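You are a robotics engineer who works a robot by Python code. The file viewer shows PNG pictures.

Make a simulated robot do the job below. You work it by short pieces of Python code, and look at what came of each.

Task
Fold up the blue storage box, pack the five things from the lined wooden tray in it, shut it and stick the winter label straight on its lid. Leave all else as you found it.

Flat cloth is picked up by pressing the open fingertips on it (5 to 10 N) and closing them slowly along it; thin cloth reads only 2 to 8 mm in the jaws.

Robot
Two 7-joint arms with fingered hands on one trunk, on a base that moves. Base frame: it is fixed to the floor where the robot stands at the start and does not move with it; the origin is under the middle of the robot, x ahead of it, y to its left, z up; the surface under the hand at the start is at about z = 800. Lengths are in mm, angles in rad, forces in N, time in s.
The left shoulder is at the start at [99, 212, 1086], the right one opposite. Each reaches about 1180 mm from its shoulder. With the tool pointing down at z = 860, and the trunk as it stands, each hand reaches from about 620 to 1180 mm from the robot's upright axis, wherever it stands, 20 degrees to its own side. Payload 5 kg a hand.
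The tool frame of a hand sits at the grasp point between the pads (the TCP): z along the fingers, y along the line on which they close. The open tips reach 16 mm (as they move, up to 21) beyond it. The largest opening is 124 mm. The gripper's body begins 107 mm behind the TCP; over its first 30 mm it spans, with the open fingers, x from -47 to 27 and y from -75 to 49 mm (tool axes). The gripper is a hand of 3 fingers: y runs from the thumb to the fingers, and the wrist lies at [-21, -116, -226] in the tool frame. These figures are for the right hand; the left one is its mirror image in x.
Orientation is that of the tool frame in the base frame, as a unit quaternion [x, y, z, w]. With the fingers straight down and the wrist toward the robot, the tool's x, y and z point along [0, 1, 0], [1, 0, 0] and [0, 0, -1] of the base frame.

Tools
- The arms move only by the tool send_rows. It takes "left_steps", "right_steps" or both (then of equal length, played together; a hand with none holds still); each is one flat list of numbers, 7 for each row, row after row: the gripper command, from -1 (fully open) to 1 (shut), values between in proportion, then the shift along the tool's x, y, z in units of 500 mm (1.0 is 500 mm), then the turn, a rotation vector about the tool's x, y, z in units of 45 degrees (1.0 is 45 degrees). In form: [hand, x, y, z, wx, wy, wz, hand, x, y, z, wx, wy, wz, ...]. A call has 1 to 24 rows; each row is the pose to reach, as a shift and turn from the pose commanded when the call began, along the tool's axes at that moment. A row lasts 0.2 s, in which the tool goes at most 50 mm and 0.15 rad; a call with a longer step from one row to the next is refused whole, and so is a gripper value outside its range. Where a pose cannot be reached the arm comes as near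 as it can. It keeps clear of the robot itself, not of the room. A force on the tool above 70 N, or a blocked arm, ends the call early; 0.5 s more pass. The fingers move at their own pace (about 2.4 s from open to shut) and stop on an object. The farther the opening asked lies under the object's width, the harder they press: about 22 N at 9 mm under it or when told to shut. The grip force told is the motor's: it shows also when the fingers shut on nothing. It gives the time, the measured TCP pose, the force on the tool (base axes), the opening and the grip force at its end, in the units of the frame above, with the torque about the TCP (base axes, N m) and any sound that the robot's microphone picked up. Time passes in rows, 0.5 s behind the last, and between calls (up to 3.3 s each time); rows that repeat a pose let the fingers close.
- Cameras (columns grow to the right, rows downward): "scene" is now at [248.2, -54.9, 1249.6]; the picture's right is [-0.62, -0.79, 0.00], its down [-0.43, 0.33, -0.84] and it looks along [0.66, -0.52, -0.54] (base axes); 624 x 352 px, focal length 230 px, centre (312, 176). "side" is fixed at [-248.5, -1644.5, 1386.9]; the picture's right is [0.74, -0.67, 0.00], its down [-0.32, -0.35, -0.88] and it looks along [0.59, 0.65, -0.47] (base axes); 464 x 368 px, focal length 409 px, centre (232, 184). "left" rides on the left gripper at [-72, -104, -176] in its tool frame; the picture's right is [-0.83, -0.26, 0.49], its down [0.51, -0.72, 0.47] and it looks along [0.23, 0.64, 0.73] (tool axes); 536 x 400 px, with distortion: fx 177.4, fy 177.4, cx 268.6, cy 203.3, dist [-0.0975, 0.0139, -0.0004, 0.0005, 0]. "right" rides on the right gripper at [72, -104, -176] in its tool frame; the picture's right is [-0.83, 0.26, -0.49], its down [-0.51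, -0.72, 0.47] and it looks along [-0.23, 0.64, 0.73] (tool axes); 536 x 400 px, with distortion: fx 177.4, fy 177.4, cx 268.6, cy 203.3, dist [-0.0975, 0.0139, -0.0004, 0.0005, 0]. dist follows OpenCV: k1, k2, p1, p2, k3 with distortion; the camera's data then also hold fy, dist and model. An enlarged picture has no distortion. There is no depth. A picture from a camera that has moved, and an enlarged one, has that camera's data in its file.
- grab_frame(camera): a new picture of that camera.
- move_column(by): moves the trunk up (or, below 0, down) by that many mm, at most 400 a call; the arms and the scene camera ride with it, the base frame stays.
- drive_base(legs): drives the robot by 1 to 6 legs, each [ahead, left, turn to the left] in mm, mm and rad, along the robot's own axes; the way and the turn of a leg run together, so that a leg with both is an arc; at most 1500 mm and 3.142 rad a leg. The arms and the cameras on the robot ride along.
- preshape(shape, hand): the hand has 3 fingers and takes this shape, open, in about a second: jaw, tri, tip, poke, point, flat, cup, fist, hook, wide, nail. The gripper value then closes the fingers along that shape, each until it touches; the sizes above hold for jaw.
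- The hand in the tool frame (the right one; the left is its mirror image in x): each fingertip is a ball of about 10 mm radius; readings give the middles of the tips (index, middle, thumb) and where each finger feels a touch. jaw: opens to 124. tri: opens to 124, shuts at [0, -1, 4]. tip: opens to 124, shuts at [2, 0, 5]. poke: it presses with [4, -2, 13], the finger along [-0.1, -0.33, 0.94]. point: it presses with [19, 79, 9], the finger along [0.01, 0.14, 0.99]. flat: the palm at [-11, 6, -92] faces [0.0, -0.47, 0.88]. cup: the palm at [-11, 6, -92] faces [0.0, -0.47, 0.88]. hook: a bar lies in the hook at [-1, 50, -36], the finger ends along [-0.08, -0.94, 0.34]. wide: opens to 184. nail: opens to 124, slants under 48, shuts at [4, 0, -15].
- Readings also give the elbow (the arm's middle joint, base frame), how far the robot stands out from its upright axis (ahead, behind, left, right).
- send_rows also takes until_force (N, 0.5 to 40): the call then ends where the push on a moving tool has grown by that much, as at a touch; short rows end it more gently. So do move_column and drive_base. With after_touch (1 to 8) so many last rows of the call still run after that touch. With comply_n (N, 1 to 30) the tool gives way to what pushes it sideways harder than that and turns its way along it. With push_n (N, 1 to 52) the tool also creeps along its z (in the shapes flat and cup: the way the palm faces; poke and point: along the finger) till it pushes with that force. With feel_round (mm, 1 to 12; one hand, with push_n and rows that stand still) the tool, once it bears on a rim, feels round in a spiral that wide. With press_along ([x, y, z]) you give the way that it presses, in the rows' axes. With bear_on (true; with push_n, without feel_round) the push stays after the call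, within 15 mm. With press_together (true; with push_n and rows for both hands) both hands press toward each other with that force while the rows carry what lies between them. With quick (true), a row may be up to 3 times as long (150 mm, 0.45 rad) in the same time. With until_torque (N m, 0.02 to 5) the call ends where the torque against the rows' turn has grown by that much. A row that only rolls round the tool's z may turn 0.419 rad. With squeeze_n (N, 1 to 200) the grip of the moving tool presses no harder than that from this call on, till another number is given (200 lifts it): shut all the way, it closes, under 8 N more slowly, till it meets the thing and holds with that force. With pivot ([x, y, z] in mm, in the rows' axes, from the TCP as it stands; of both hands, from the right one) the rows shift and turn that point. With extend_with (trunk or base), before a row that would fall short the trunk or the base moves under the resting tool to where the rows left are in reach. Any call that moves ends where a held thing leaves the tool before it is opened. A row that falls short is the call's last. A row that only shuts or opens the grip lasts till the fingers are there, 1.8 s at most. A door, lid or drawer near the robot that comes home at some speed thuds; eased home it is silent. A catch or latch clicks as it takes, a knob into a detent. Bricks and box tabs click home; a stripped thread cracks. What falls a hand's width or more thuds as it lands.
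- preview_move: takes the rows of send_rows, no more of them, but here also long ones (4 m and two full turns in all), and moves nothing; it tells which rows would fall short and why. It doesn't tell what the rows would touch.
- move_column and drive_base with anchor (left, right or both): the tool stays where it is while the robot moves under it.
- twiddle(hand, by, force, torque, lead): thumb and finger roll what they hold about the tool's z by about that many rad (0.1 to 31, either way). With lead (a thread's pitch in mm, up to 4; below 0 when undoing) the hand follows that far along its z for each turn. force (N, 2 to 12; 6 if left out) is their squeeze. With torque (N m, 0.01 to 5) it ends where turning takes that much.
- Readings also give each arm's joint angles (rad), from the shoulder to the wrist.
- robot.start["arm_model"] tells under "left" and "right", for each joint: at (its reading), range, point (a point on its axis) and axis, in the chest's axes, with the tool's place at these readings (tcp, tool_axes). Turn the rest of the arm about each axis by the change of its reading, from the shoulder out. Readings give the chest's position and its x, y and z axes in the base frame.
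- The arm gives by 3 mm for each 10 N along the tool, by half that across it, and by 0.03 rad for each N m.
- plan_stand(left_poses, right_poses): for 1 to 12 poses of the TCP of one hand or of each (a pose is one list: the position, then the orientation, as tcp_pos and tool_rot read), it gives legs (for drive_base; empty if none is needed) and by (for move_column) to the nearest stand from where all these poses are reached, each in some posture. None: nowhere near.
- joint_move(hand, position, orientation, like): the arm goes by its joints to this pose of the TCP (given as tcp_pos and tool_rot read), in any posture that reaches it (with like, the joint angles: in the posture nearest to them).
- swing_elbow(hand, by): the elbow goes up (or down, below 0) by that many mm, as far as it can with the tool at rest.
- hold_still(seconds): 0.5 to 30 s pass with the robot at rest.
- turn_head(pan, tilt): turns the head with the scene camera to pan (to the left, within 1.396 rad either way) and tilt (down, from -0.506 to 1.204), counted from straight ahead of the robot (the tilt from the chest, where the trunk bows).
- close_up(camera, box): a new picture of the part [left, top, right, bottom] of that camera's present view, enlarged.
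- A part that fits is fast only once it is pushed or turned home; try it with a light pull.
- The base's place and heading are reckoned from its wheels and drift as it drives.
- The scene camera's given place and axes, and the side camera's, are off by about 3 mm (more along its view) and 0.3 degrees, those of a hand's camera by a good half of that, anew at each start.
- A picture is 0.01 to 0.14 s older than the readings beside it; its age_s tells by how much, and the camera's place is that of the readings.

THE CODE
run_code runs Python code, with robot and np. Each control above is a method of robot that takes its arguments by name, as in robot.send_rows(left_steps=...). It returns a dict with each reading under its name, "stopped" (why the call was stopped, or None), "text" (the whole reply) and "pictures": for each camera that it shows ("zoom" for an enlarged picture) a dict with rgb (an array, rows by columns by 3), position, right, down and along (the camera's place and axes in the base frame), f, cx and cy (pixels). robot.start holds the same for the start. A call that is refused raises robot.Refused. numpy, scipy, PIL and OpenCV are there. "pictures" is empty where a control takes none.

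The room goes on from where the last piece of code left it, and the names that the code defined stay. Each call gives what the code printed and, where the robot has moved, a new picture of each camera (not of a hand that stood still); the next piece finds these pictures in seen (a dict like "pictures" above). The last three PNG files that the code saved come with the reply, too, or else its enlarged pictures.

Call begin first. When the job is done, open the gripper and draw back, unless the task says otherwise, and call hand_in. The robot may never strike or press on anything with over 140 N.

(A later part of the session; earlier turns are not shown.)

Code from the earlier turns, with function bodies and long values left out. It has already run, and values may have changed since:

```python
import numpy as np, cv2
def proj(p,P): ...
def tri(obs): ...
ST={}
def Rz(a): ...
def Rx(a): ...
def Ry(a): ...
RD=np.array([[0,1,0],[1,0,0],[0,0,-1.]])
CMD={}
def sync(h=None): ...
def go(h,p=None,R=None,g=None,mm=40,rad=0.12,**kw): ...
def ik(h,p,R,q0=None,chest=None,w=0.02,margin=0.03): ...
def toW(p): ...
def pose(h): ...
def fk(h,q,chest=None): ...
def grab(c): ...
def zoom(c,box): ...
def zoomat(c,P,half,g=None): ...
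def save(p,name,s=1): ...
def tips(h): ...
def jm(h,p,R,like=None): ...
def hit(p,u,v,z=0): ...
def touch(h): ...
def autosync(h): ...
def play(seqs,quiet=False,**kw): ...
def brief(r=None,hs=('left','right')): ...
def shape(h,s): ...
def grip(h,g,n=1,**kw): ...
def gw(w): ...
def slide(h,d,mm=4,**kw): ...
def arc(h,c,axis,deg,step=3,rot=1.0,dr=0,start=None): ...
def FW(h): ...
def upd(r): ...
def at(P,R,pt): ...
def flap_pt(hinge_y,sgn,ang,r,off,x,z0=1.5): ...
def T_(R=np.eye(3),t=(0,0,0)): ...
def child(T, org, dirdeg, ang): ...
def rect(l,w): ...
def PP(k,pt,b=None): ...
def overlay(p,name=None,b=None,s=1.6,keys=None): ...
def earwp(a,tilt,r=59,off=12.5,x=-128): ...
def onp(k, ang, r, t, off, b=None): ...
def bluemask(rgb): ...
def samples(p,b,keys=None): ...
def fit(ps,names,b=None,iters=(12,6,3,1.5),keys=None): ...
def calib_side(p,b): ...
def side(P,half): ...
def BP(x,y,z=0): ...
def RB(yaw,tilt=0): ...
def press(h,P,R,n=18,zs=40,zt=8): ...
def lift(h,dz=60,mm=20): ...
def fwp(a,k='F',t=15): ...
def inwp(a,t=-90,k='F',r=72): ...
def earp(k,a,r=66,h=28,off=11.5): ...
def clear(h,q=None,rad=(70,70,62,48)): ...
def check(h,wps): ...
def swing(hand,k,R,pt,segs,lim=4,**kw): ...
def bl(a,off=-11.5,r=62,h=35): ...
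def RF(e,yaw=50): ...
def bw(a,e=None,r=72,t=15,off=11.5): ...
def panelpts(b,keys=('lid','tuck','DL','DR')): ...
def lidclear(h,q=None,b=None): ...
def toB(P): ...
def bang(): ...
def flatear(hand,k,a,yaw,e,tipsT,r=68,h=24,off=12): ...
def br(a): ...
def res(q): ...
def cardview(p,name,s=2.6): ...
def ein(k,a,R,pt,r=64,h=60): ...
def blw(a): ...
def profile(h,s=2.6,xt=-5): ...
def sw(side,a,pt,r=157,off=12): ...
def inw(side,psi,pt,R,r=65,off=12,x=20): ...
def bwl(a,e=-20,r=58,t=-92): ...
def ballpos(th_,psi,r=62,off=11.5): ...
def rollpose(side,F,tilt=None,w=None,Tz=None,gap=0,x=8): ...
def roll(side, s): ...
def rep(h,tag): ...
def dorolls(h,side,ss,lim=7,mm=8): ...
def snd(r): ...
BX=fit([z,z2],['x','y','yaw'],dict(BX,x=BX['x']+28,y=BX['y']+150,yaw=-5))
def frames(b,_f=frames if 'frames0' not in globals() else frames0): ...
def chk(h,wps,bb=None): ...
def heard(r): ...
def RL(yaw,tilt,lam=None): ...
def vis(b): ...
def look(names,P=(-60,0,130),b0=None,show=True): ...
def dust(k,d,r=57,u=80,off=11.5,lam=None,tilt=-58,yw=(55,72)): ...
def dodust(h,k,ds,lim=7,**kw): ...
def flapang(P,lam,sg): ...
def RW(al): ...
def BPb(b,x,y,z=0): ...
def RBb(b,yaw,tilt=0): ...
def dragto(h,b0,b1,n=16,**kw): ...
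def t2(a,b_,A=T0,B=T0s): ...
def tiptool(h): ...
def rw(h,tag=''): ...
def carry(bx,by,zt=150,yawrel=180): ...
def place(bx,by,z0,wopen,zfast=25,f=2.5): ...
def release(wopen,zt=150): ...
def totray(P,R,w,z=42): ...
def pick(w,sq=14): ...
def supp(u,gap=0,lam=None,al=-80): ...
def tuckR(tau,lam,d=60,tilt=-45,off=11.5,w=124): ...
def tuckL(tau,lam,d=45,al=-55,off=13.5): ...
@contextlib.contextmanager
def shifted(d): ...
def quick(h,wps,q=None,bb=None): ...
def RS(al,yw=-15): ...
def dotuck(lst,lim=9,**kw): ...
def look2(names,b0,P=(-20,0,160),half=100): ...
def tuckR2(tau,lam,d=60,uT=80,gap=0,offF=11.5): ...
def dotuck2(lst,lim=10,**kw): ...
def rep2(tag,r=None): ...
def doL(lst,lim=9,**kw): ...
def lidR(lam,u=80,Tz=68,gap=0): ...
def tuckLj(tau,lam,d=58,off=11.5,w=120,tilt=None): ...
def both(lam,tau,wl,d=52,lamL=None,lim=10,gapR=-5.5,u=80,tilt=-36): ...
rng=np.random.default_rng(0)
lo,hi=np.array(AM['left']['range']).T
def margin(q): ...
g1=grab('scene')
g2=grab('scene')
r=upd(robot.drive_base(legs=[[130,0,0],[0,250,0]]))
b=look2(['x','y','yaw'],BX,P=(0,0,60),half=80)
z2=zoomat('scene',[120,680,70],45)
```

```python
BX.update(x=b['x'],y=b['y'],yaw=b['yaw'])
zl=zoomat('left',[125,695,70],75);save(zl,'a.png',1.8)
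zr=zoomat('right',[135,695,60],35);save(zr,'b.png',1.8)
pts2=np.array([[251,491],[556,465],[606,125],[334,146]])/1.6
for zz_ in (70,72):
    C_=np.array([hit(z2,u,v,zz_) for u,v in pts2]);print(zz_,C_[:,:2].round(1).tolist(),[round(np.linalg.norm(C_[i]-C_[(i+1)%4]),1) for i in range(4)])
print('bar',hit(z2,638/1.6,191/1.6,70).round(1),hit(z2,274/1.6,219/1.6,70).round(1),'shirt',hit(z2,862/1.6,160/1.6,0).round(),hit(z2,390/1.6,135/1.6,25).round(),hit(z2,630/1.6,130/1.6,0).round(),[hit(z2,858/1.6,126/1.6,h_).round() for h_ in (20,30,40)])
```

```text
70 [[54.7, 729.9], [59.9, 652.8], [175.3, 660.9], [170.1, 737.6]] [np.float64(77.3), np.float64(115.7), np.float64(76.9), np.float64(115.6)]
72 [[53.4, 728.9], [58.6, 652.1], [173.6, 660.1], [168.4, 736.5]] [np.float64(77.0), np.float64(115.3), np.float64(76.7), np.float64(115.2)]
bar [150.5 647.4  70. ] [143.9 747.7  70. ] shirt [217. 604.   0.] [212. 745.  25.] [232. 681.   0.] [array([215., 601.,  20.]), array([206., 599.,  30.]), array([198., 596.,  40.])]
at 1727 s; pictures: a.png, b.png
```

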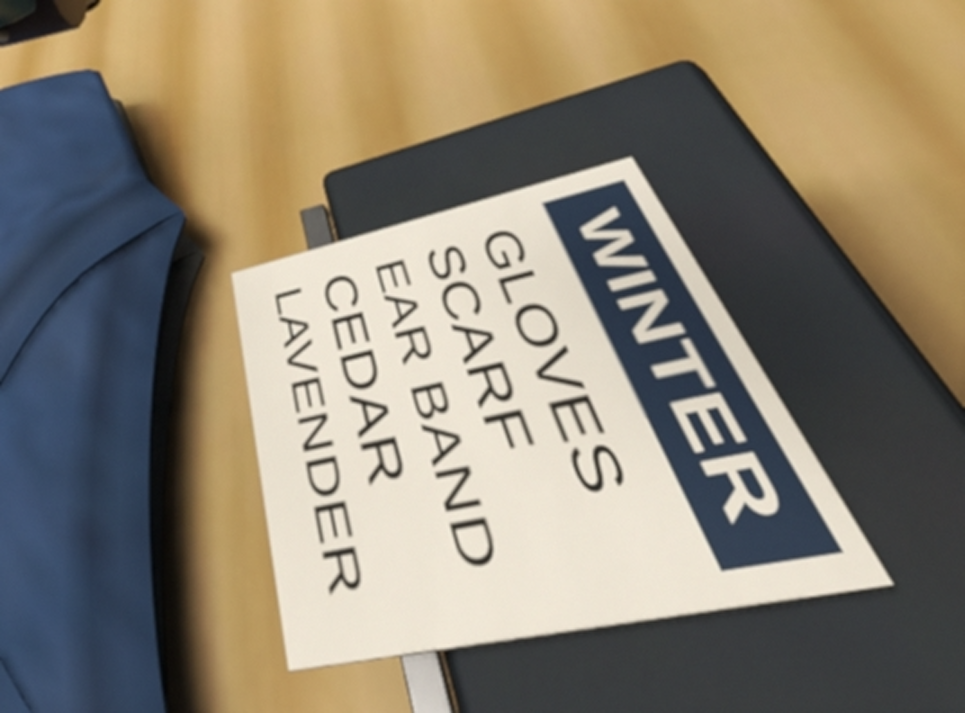

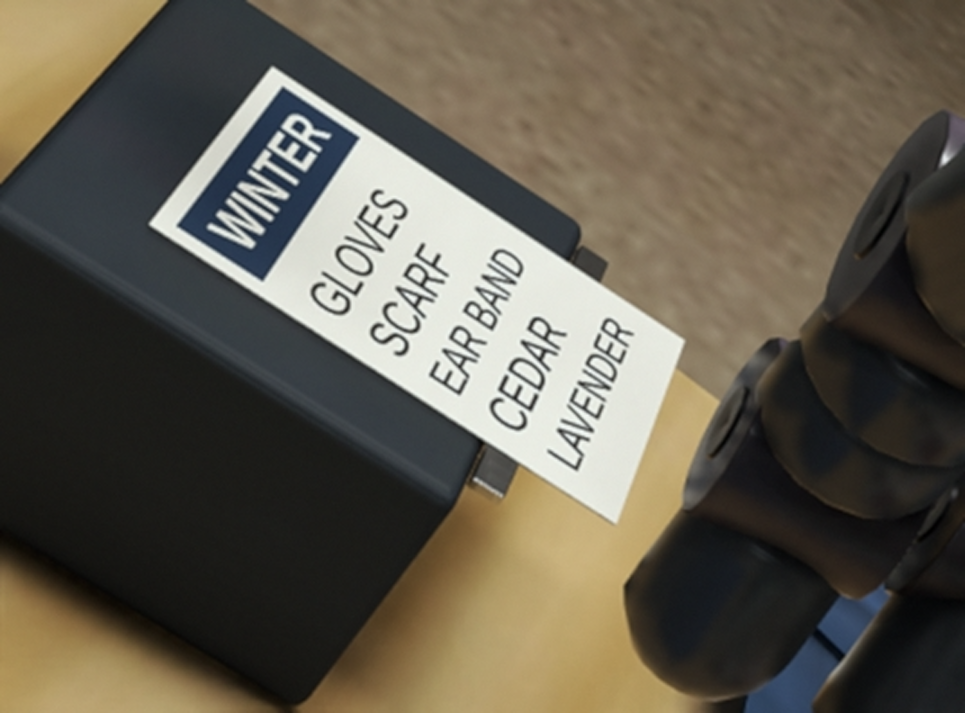

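```python
cl=np.array([[893,584],[632,156],[232,273],[289,670]])/1.8
cr=np.array([[273,66],[150,223],[616,522],[685,342]])/1.8
LC=[]
for i in range(4):
    X,e=tri([(zl,*cl[i]),(zr,*cr[i])]);X2,e2=tri([(zl,*cl[i]),(zr,*cr[i]),(z2,*pts2[i])]);LC.append(X)
    print(X.round(1),e,X2.round(1),'L@70',hit(zl,*cl[i],70).round(1),'R@70',hit(zr,*cr[i],70).round(1))
LC=np.array(LC);print([round(np.linalg.norm(LC[i]-LC[(i+1)%4]),1) for i in range(4)])
print('bar',tri([(zl,301/1.8,211/1.8),(zr,503/1.8,493/1.8)]))
shape('left','tip')
for w in (50,30,16,0):
    grip('left',gw(w),n=3,quiet=True);print(w,ST['left_grip_width'],ST['left_fingertips'],ST['left_grip_force'])
zt=zoomat('right',pose('left')[0],45);save(zt,'a.png',1.6)
zt=zoomat('scene',pose('left')[0],45);save(zt,'b.png',1.6)
```

```text
[ 56.4 721.2  73.9] [array([-5.1,  1.1]), array([-3. , -2.1])] [ 54.9 724.4  73.5] L@70 [ 55.  719.6  70. ] R@70 [ 57.1 727.5  70. ]
[ 61.6 644.8  74.6] [array([-3.4,  1.3]), array([-3.7, -2.5])] [ 60.1 648.1  74.1] L@70 [ 60.1 641.6  70. ] R@70 [ 62.3 651.   70. ]
[175.5 652.7  74.5] [array([-1.3,  0.1]), array([-1.7, -0.5])] [174.2 655.9  74.2] L@70 [176.8 650.   70. ] R@70 [177.  659.2  70. ]
[170.9 728.8  73.2] [array([-2. ,  0.1]), array([-1.7, -0.4])] [169.6 732.   73.2] L@70 [171.6 727.7  70. ] R@70 [172.3 734.6  70. ]
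[np.float64(76.5), np.float64(114.2), np.float64(76.3), np.float64(114.8)]
bar (array([151.75879925, 639.46477157,  73.70406469]), [array([-1.5,  0.3]), array([-2. , -0.7])])
50 48.9 [[-1.3, 34.6, 5.7], [13.1, -4.0, -57.0], [-0.2, -36.0, 3.6]] 0.1
30 30.6 [[-2.0, 24.0, 4.6], [13.1, -4.0, -57.0], [0.3, -26.3, 3.2]] 0.0
16 16.3 [[-2.0, 17.4, 5.9], [13.6, -3.7, -56.1], [0.4, -18.6, 3.1]] 0.0
0 0.2 [[-5.2, 3.8, 5.1], [13.2, -3.5, -64.1], [0.4, -9.3, 2.8]] 22.4
at 1736 s; pictures: scene, left, side, a.png, b.png
```

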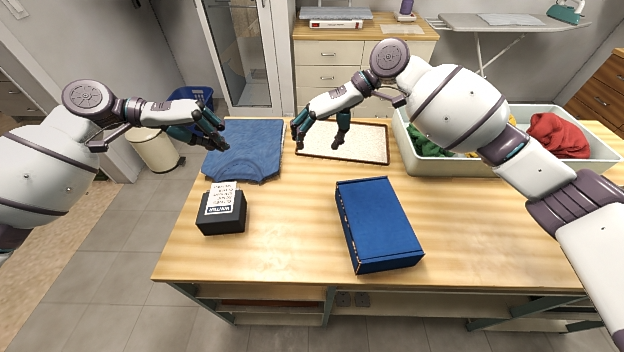

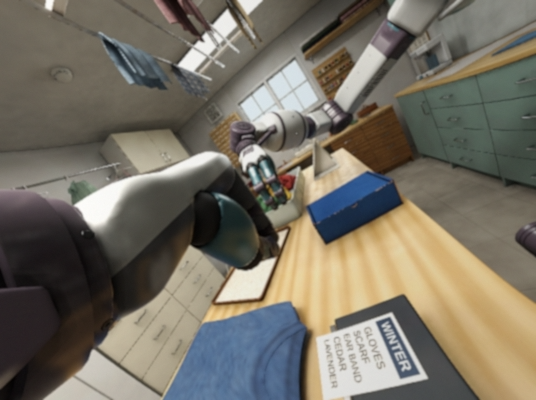

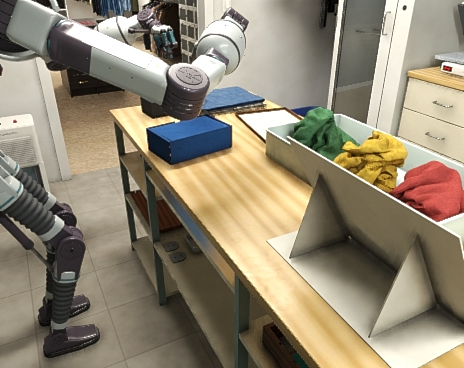

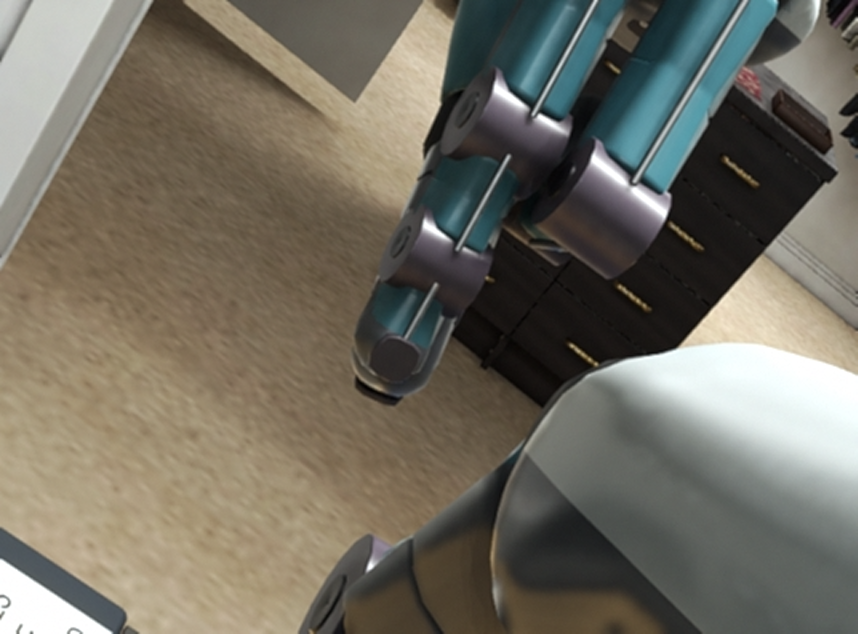

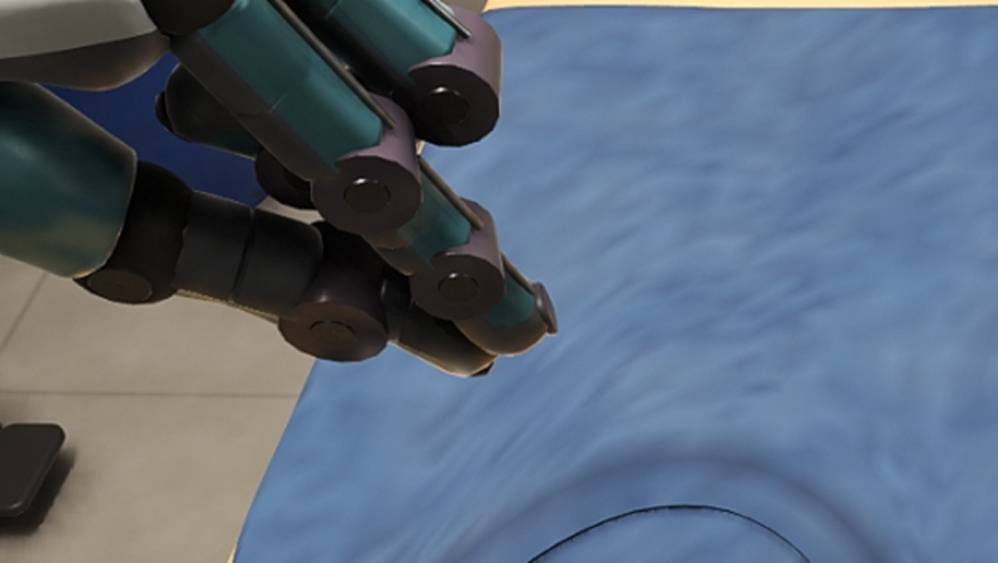

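```python
grip('left',gw(30),n=2,quiet=True)
grip('left',1,n=4,quiet=True,squeeze_n=6);print('tip6',ST['left_grip_width'],ST['left_fingertips'],ST['left_grip_force'])
grip('left',gw(30),n=2,quiet=True)
for s_ in ('tri','jaw'):
    shape('left',s_)
    for w in (40,20,8,0):
        grip('left',gw(w),n=3,quiet=True,squeeze_n=8);print(s_,w,ST['left_grip_width'],ST['left_fingertips'],ST['left_grip_force'])
    grip('left',gw(30),n=2,quiet=True)
```

```text
tip6 0.0 [[-3.3, 7.4, 6.5], [12.8, -3.7, -63.7], [0.1, -8.2, 3.9]] 5.7
tri 40 41.2 [[-11.4, 30.0, 5.0], [11.6, 28.6, 4.5], [-0.4, -31.2, 3.2]] 0.0
tri 20 20.7 [[-11.5, 19.1, 5.4], [12.5, 19.0, 6.2], [-0.2, -20.9, 2.4]] 0.0
tri 8 7.7 [[-12.1, 13.7, 6.0], [12.3, 13.0, 5.2], [0.4, -14.6, 4.7]] 0.0
tri 0 0.0 [[-12.0, 5.4, 4.8], [13.6, 6.2, 4.5], [0.1, -6.3, 2.7]] 8.2
jaw 40 40.7 [[-8.0, 30.1, 4.7], [16.2, 28.0, 4.0], [0.4, -31.2, 3.0]] 0.0
jaw 20 22.3 [[-9.9, 20.5, 5.1], [16.2, 20.6, 5.5], [-0.8, -21.1, 2.9]] 0.0
jaw 8 8.6 [[-9.4, 13.7, 5.4], [15.9, 13.8, 4.8], [0.1, -14.5, 2.8]] 0.0
jaw 0 0.1 [[-7.9, 5.7, 4.4], [16.1, 4.0, 3.0], [0.4, -8.2, 2.7]] 8.0
at 1760 s; pictures: scene, left, side
```

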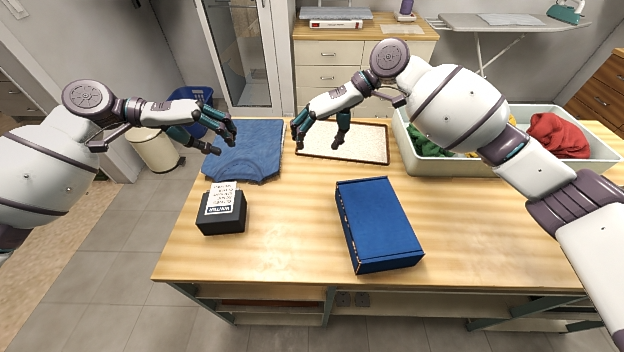

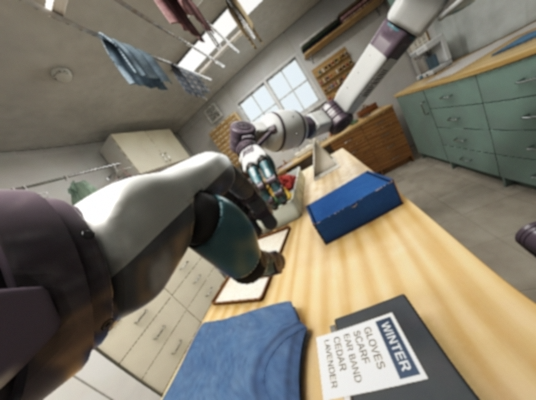

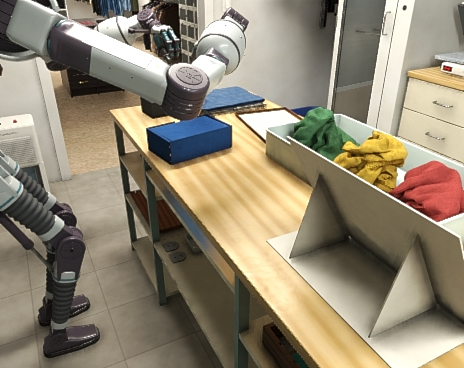

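```python
shape('left','tri')
pR,RR_=CMD['right']
chk('right',[(np.array([80,200,260.]),RR_)])
go('right',[80,200,260],mm=35)
go('left',CMD['left'][0]+[0,20,70],g=gw(36),mm=30)
LY=3.9
Rp=Rz(LY)@RD@Rx(60)
q,ep,er=ik('left',np.array([210,693,260.]),Rp,[2.1,0.9,-1.9,1.6,-1.4,1.5,-2.4]);print(q.round(2),ep,er,margin(q))
q2,ep,er=ik('left',np.array([165,690,78.]),Rp,q);print(q2.round(2),ep,er,margin(q2),fk('left',q2)[2].round())
```

```text
[ 80. 200. 260.] err 0 {'stand': 199, 'bin': 232, 'table': 284, 'disp': 608} {'upper': 353, 'fore': 308, 'wrist': 342, 'palm': 242, 'cam': 315} [ 1.31  1.05 -0.77  1.88  2.07 -1.39 -1.02]
R [ 78.3 201.  260. ] F [0.5 0.9 0.6] w 76.3 gf 0.1 touch None
L [147.5 661.1 321.6] F [ 0.9  0.5 -0.8] w 76.5 gf 0.0 touch None
[ 2.13  0.71 -1.87  1.27 -1.17  1.75 -2.51] 0.0006657683662240015 1.1327938590299513e-06 0.2585189834564703
[ 1.93  0.74 -1.93  1.35 -1.26  1.5  -2.5 ] 0.001563922410096592 2.6437394404465766e-06 0.5060532320628974 [[-438.  567.  484.]
 [-435.  651.  484.]
 [-326.  744.  479.]
 [ -50.  936.  455.]
 [  77.  886.  404.]
 [ 301.  721.  291.]
 [ 279.  719.  240.]]
at 1764 s; pictures: scene, right, left, side
```

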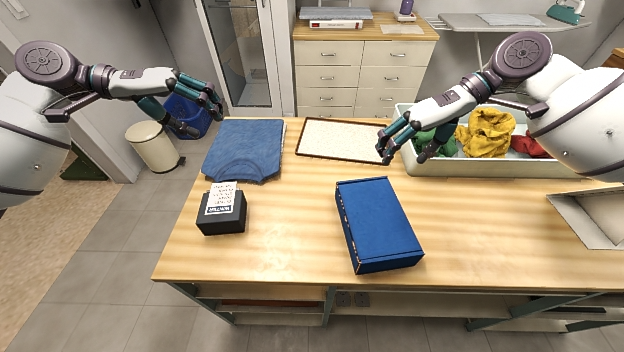

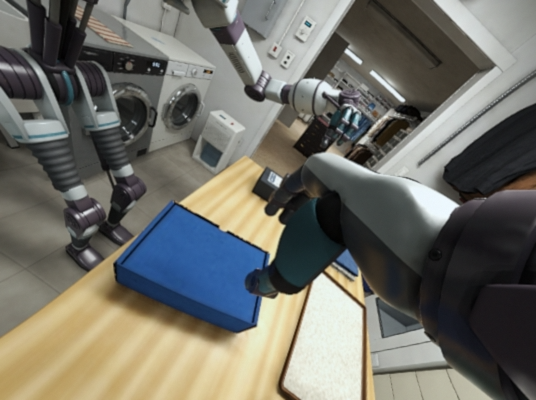

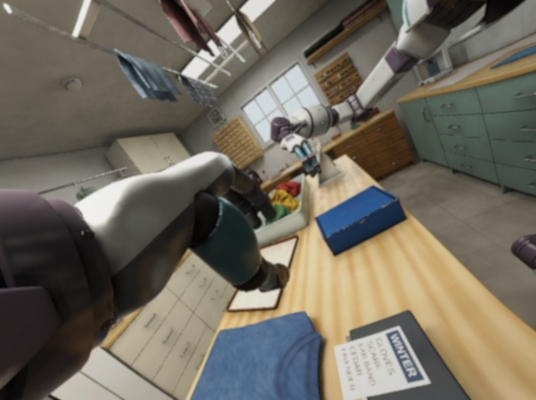

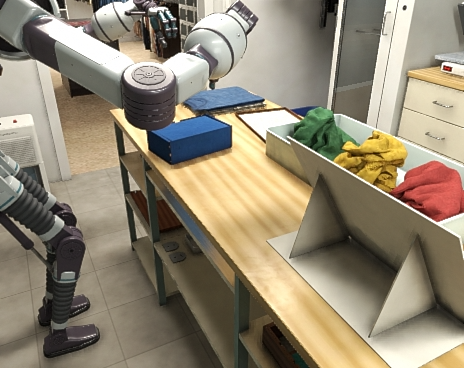

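```python
jm('left',np.array([205,693,250.]),Rp,like=q)
print(ST['left_grip_width'],ST['left_fingertips'])
```

```text
L [205.3 694.3 249.9] F [ 0.  -0.1  0. ] w 35.9 gf 0.0 touch None
[2.173, 0.712, -1.957, 1.29, -1.119, 1.696, -2.517] [-46. 925. 547.]
35.9 [[-11.4, 27.3, 6.0], [12.3, 27.9, 5.6], [0.2, -29.7, 4.1]]
at 1771 s; pictures: scene, left, side
```

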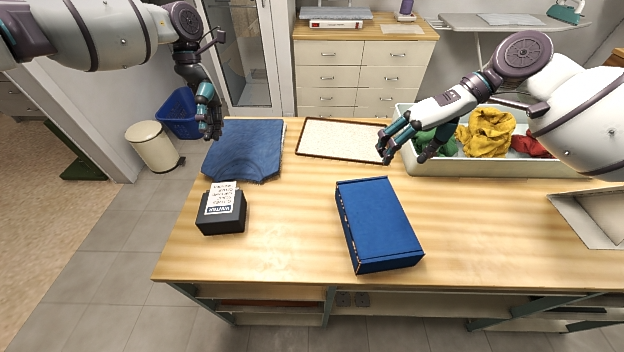

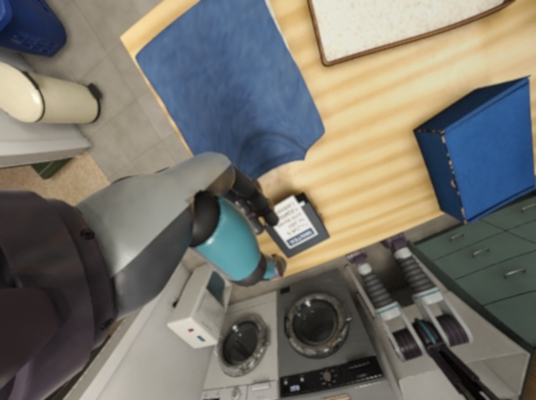

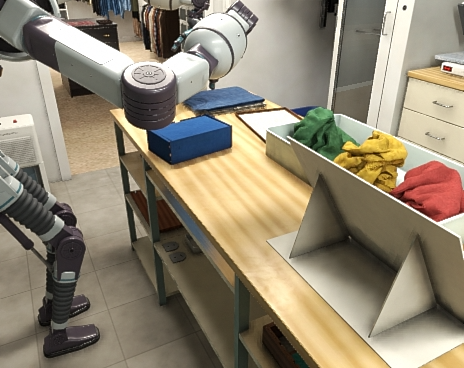

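```python
chk('right',[(np.array([235,390,150.]),RR_)])
go('right',[235,390,150],mm=35)
ux=Rz(LY)@np.array([1,0,0.]);E_=np.array([173.2,690.7,73.5])
Pp=E_-13*ux+[0,0,3.5];TP=at(Pp,Rp,[0,0,4.2]);print(TP)
go('left',TP+30*ux+[0,0,45],g=gw(30),mm=25)
zl=zoomat('left',[150,692,75],45);save(zl,'a.png',1.8)
zr=zoomat('right',[175,692,75],40);save(zr,'b.png',1.8)
print(tips('left'))
```

```text
[235. 390. 150.] err 0 {'stand': 284, 'bin': 112, 'table': 202, 'disp': 400} {'upper': 171, 'fore': 157, 'wrist': 240, 'palm': 171, 'cam': 193} [ 1.42  0.55 -0.96  1.44  1.8  -1.32 -1.05]
R [236.5 391.1 147.6] F [-0.2 -0.   0.4] w 76.3 gf 0.1 touch None
[163.85898808 690.06319369  79.1       ]
L [193.6 691.7 124.8] F [ 0.4  0.4 -0.4] w 30.1 gf 0.0 touch None
[[202.14697918 680.49903871 101.41729679]
 [200.7277612  704.16006023 100.22068455]
 [177.99090363 690.73965513 145.79774056]]
at 1775 s; pictures: scene, right, left, side, a.png, b.png
```

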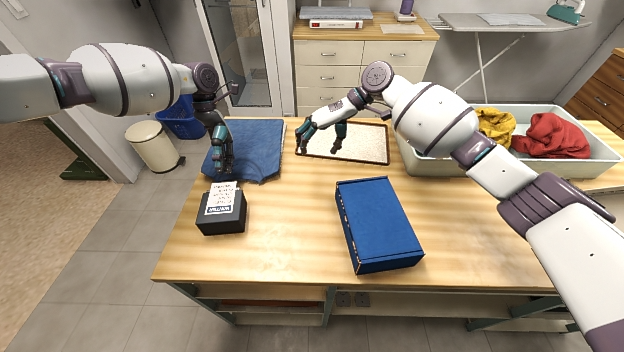

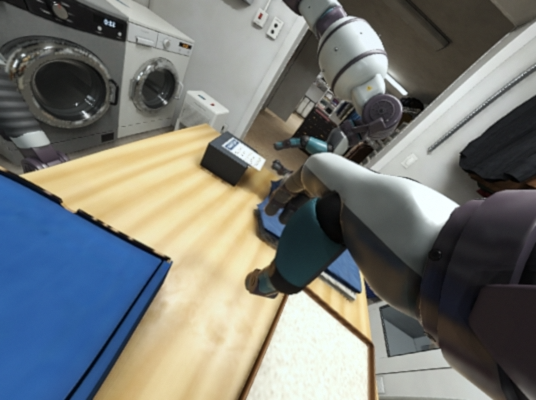

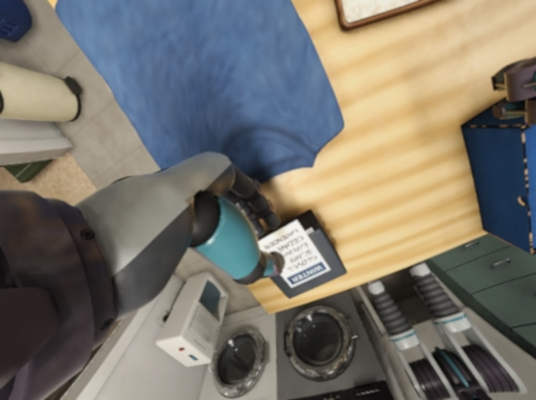

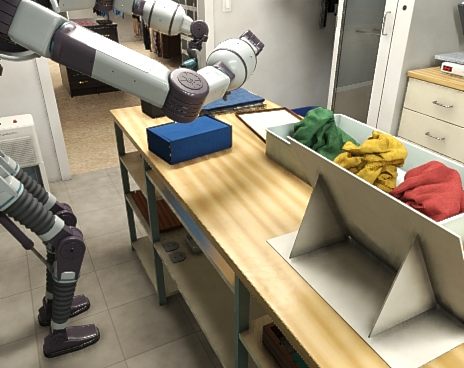

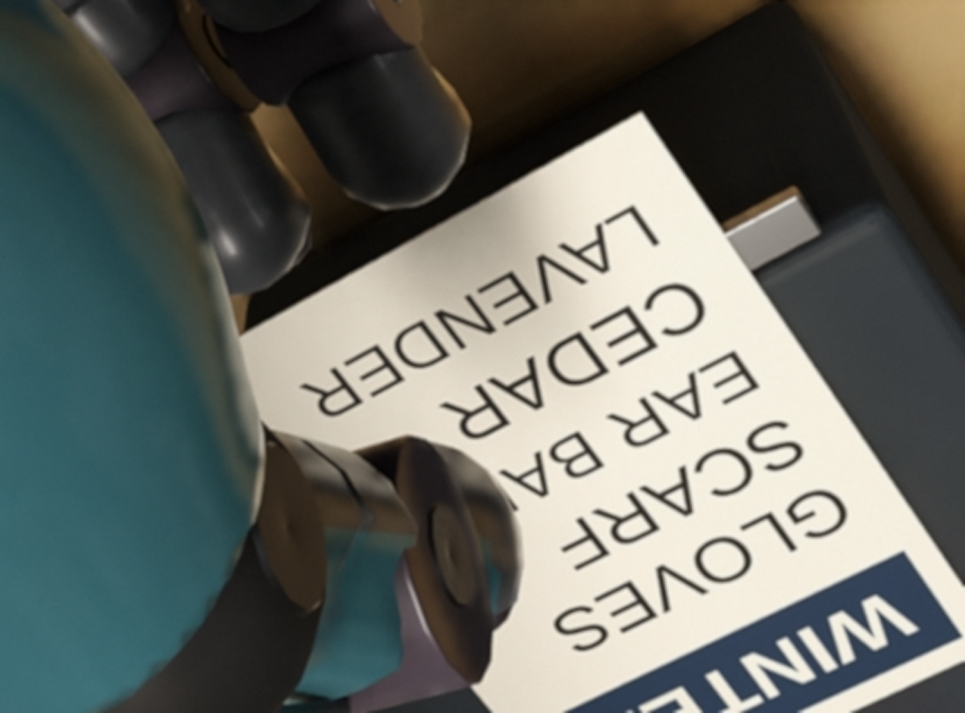

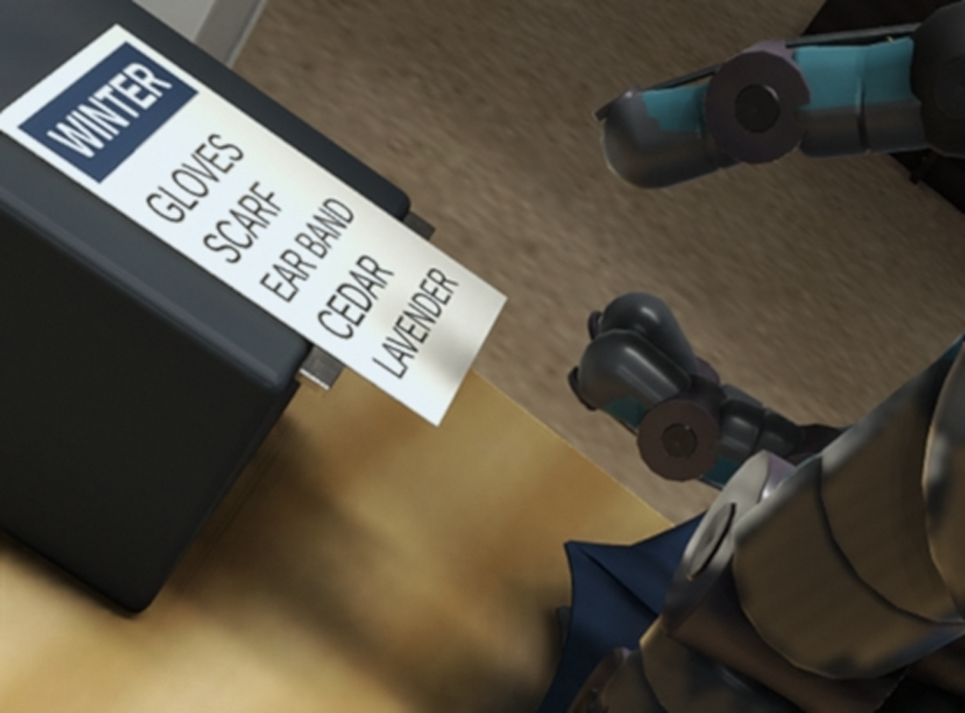

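```python
X,e=tri([(zl,640/1.8,111/1.8),(zr,438/1.8,425/1.8)]);print(X.round(1),e, hit(zl,640/1.8,111/1.8,73.5).round(1), hit(zl,794/1.8,190/1.8,73).round(1))
def mark(p,Ps,s=1.8,rad=10,name=None):
    im=cv2.resize(p['rgb'],None,fx=s,fy=s,interpolation=cv2.INTER_CUBIC)
    for P in Ps:
        u,v=(proj(p,np.array(P,float))+0.5)*s-0.5;d=(np.array(P)-p['position'])@p['along']
        cv2.circle(im,(int(u),int(v)),max(2,int(rad*p['f']*s/d)),(255,0,0),1,cv2.LINE_AA)
    if name: save(im,name)
    return im
go('left',TP+22*ux+[0,0,2],mm=8,until_force=3)
zl=zoomat('left',[160,692,75],45);mark(zl,tips('left'),name='a.png')
zr=zoomat('right',[165,692,75],40);mark(zr,tips('left'),name='b.png')
print(tips('left').round(1))
```

```text
[174.9 653.2  75.4] [array([-0.3, -1.9]), array([-0.3, -1.2])] [173.3 653.6  73.5] [150.7 640.1  73. ]
L [185.5 689.6  81.8] F [0.1 0.  1.9] w 30.2 gf 0.0 touch [None, [220.6, 704.2, 39.5], None]
[[194.1 678.5  58.4]
 [193.1 701.9  59.1]
 [169.9 688.7 102.8]]
at 1777 s; pictures: scene, left, side, a.png, b.png
```

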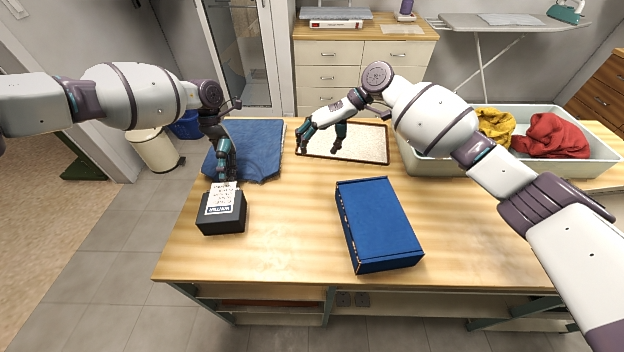

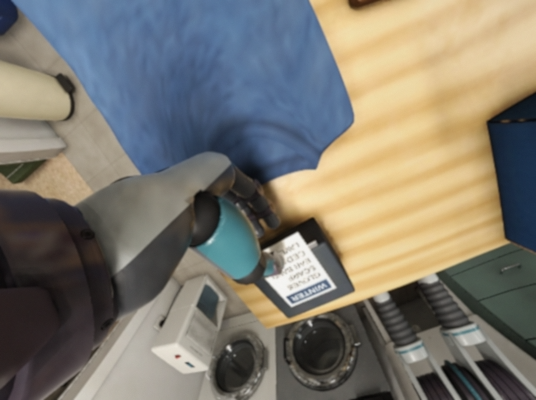

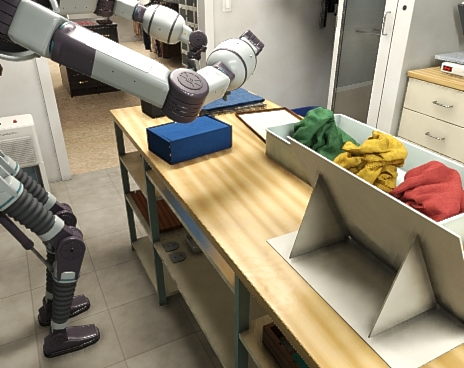

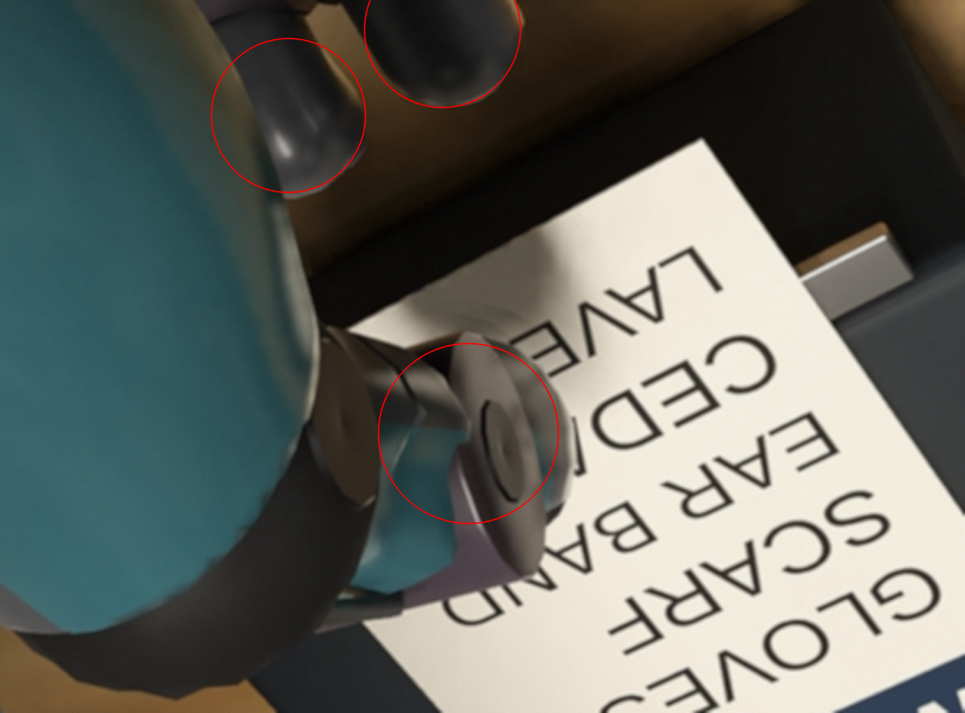

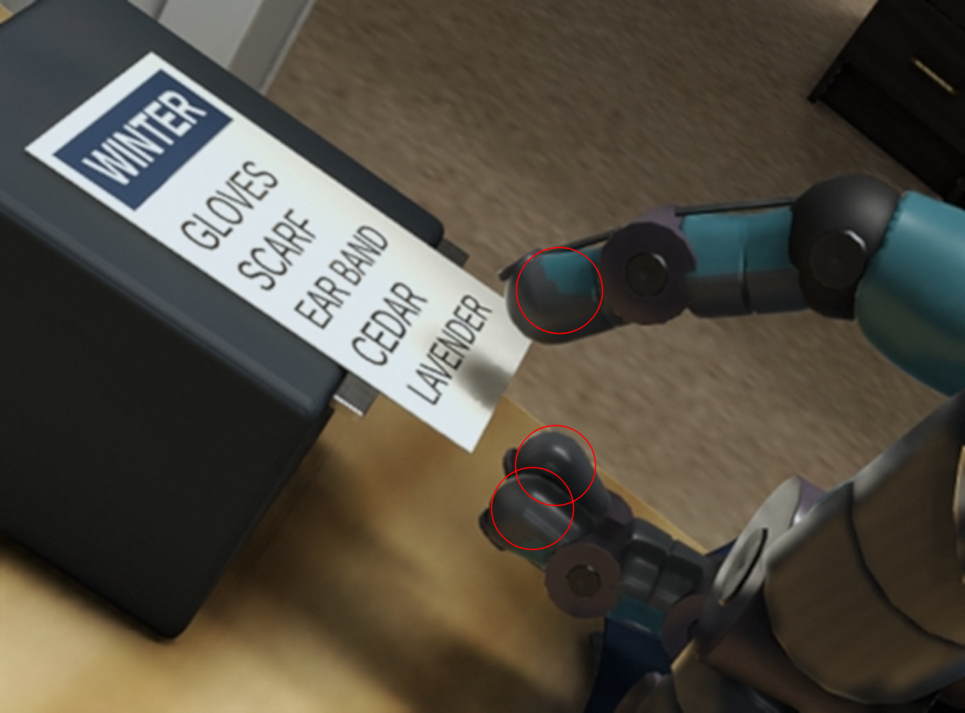

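```python
go('left',TP+20*ux+[0,0.5,4],mm=3)
go('left',TP+0*ux+[0,0.5,3],mm=4,until_force=3)
zl=zoomat('left',[155,692,75],45);mark(zl,tips('left'),name='a.png')
zr=zoomat('right',[160,692,75],40);mark(zr,tips('left'),name='b.png')
print(tips('left').round(1))
```

```text
L [183.6 690.9  84.3] F [-1.2  0.5  0.5] w 29.3 gf 0.1 touch None
L [162.7 690.3  81.5] F [ 0.4 -0.5 -0.5] w 30.3 gf 0.0 touch [None, [224.7, 707.0, 38.6], None]
[[171.3 679.1  58.1]
 [171.2 702.9  58.2]
 [146.  688.4 102.2]]
at 1779 s; pictures: scene, left, side, a.png, b.png
```

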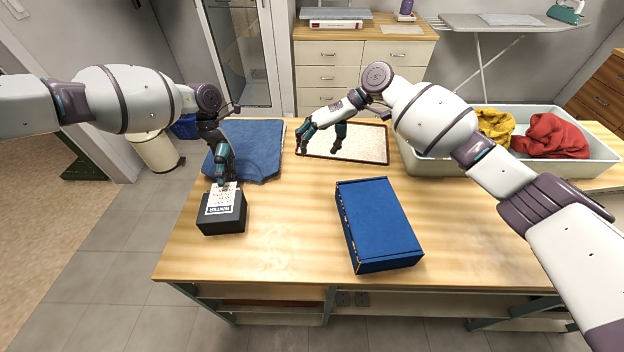

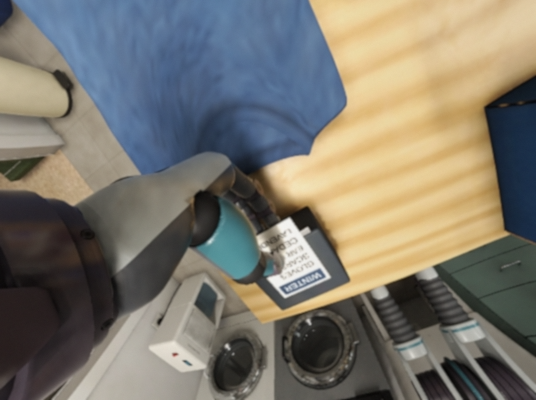

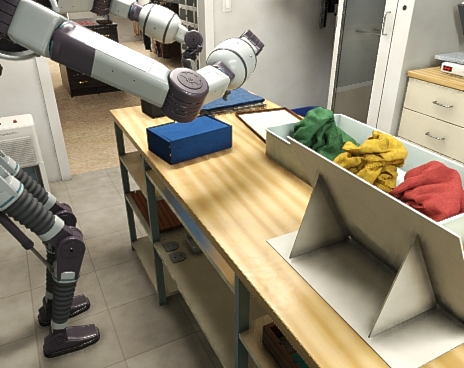

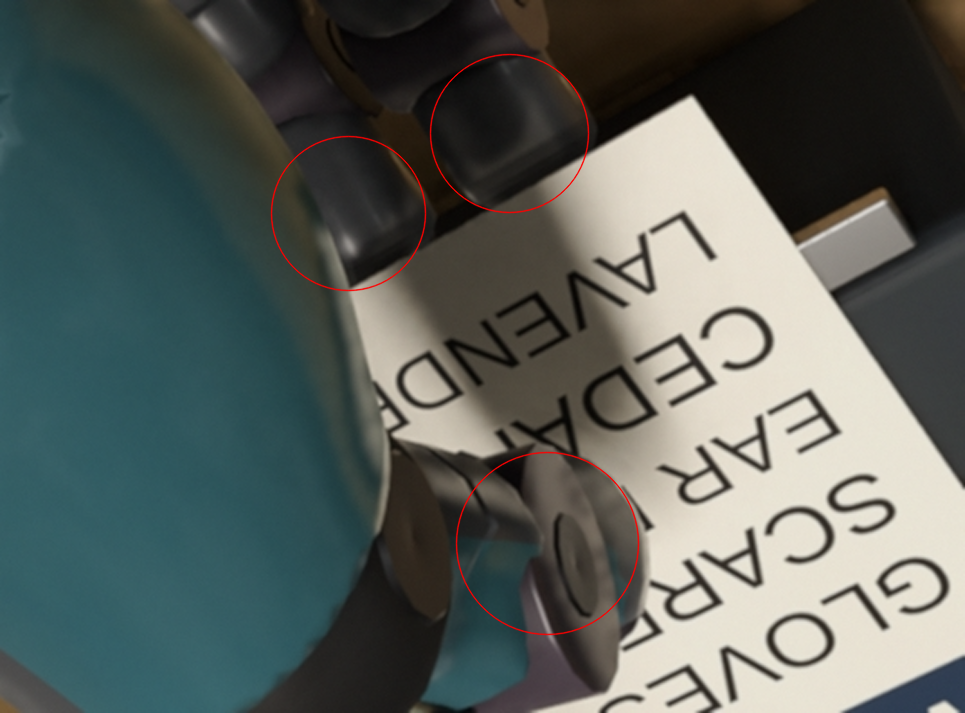

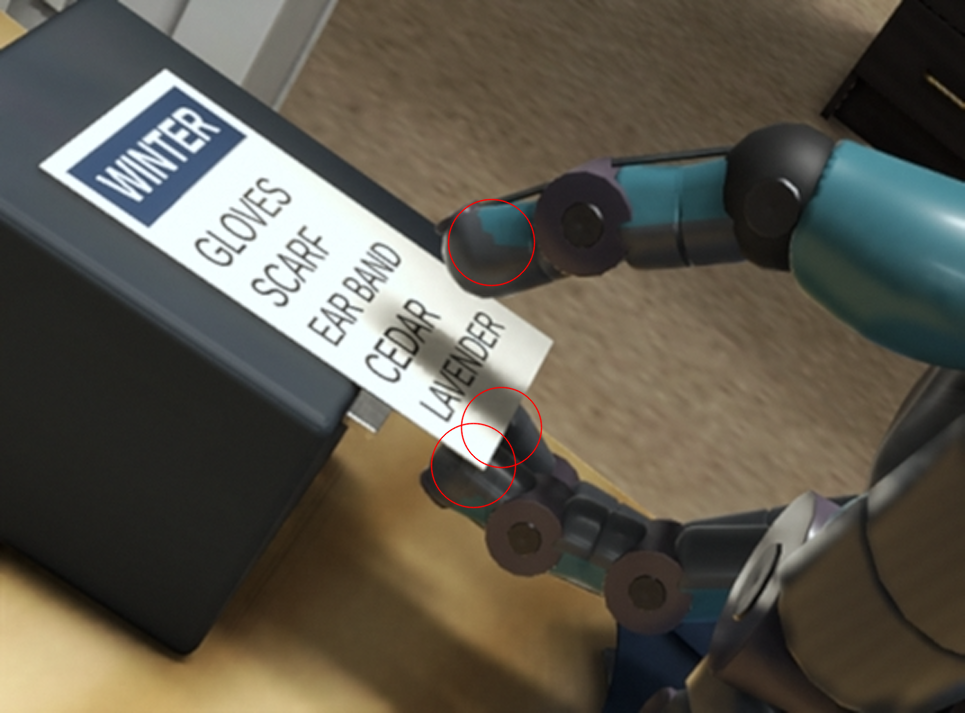

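```python
go('left',TP-1.5*ux+[0,0.5,1.5],g=gw(14),mm=4);grip('left',gw(14),n=2)
print(tips('left').round(1))
zr=zoomat('right',[160,692,75],35);mark(zr,tips('left'),name='a.png')
r=grip('left',1,n=4,squeeze_n=8);print(heard(r),ST['left_fingertips'])
zl=zoomat('left',[155,692,75],45);mark(zl,tips('left'),name='b.png')
zr=zoomat('right',[160,692,75],35);mark(zr,tips('left'),name='c.png')
print(tips('left').round(1))
```

```text
L [162.7 688.6  80.8] F [ 0.2  0.2 -0.2] w 20.3 gf 2.5 touch None
L [162.8 688.6  80.9] F [ 0.3 -0.1  0.1] w 15.3 gf 0.1 touch None
[[166.3 676.6  65.4]
 [167.2 700.7  63.8]
 [151.8 688.   93.4]]
L [162.7 688.6  81. ] F [ 0.3 -0.5  0.8] w 0.9 gf 8.3 touch [[164.4, 676.9, 78.9], [162.6, 700.3, 80.1], [156.1, 688.3, 79.3]]
[] [[-11.6, 9.0, 5.3], [11.8, 8.9, 4.1], [0.1, -8.9, 2.6]]
[[163.4 677.   70.5]
 [162.7 700.4  71.3]
 [156.  688.2  87.4]]
at 1783 s; pictures: scene, left, side, a.png, b.png, c.png
```

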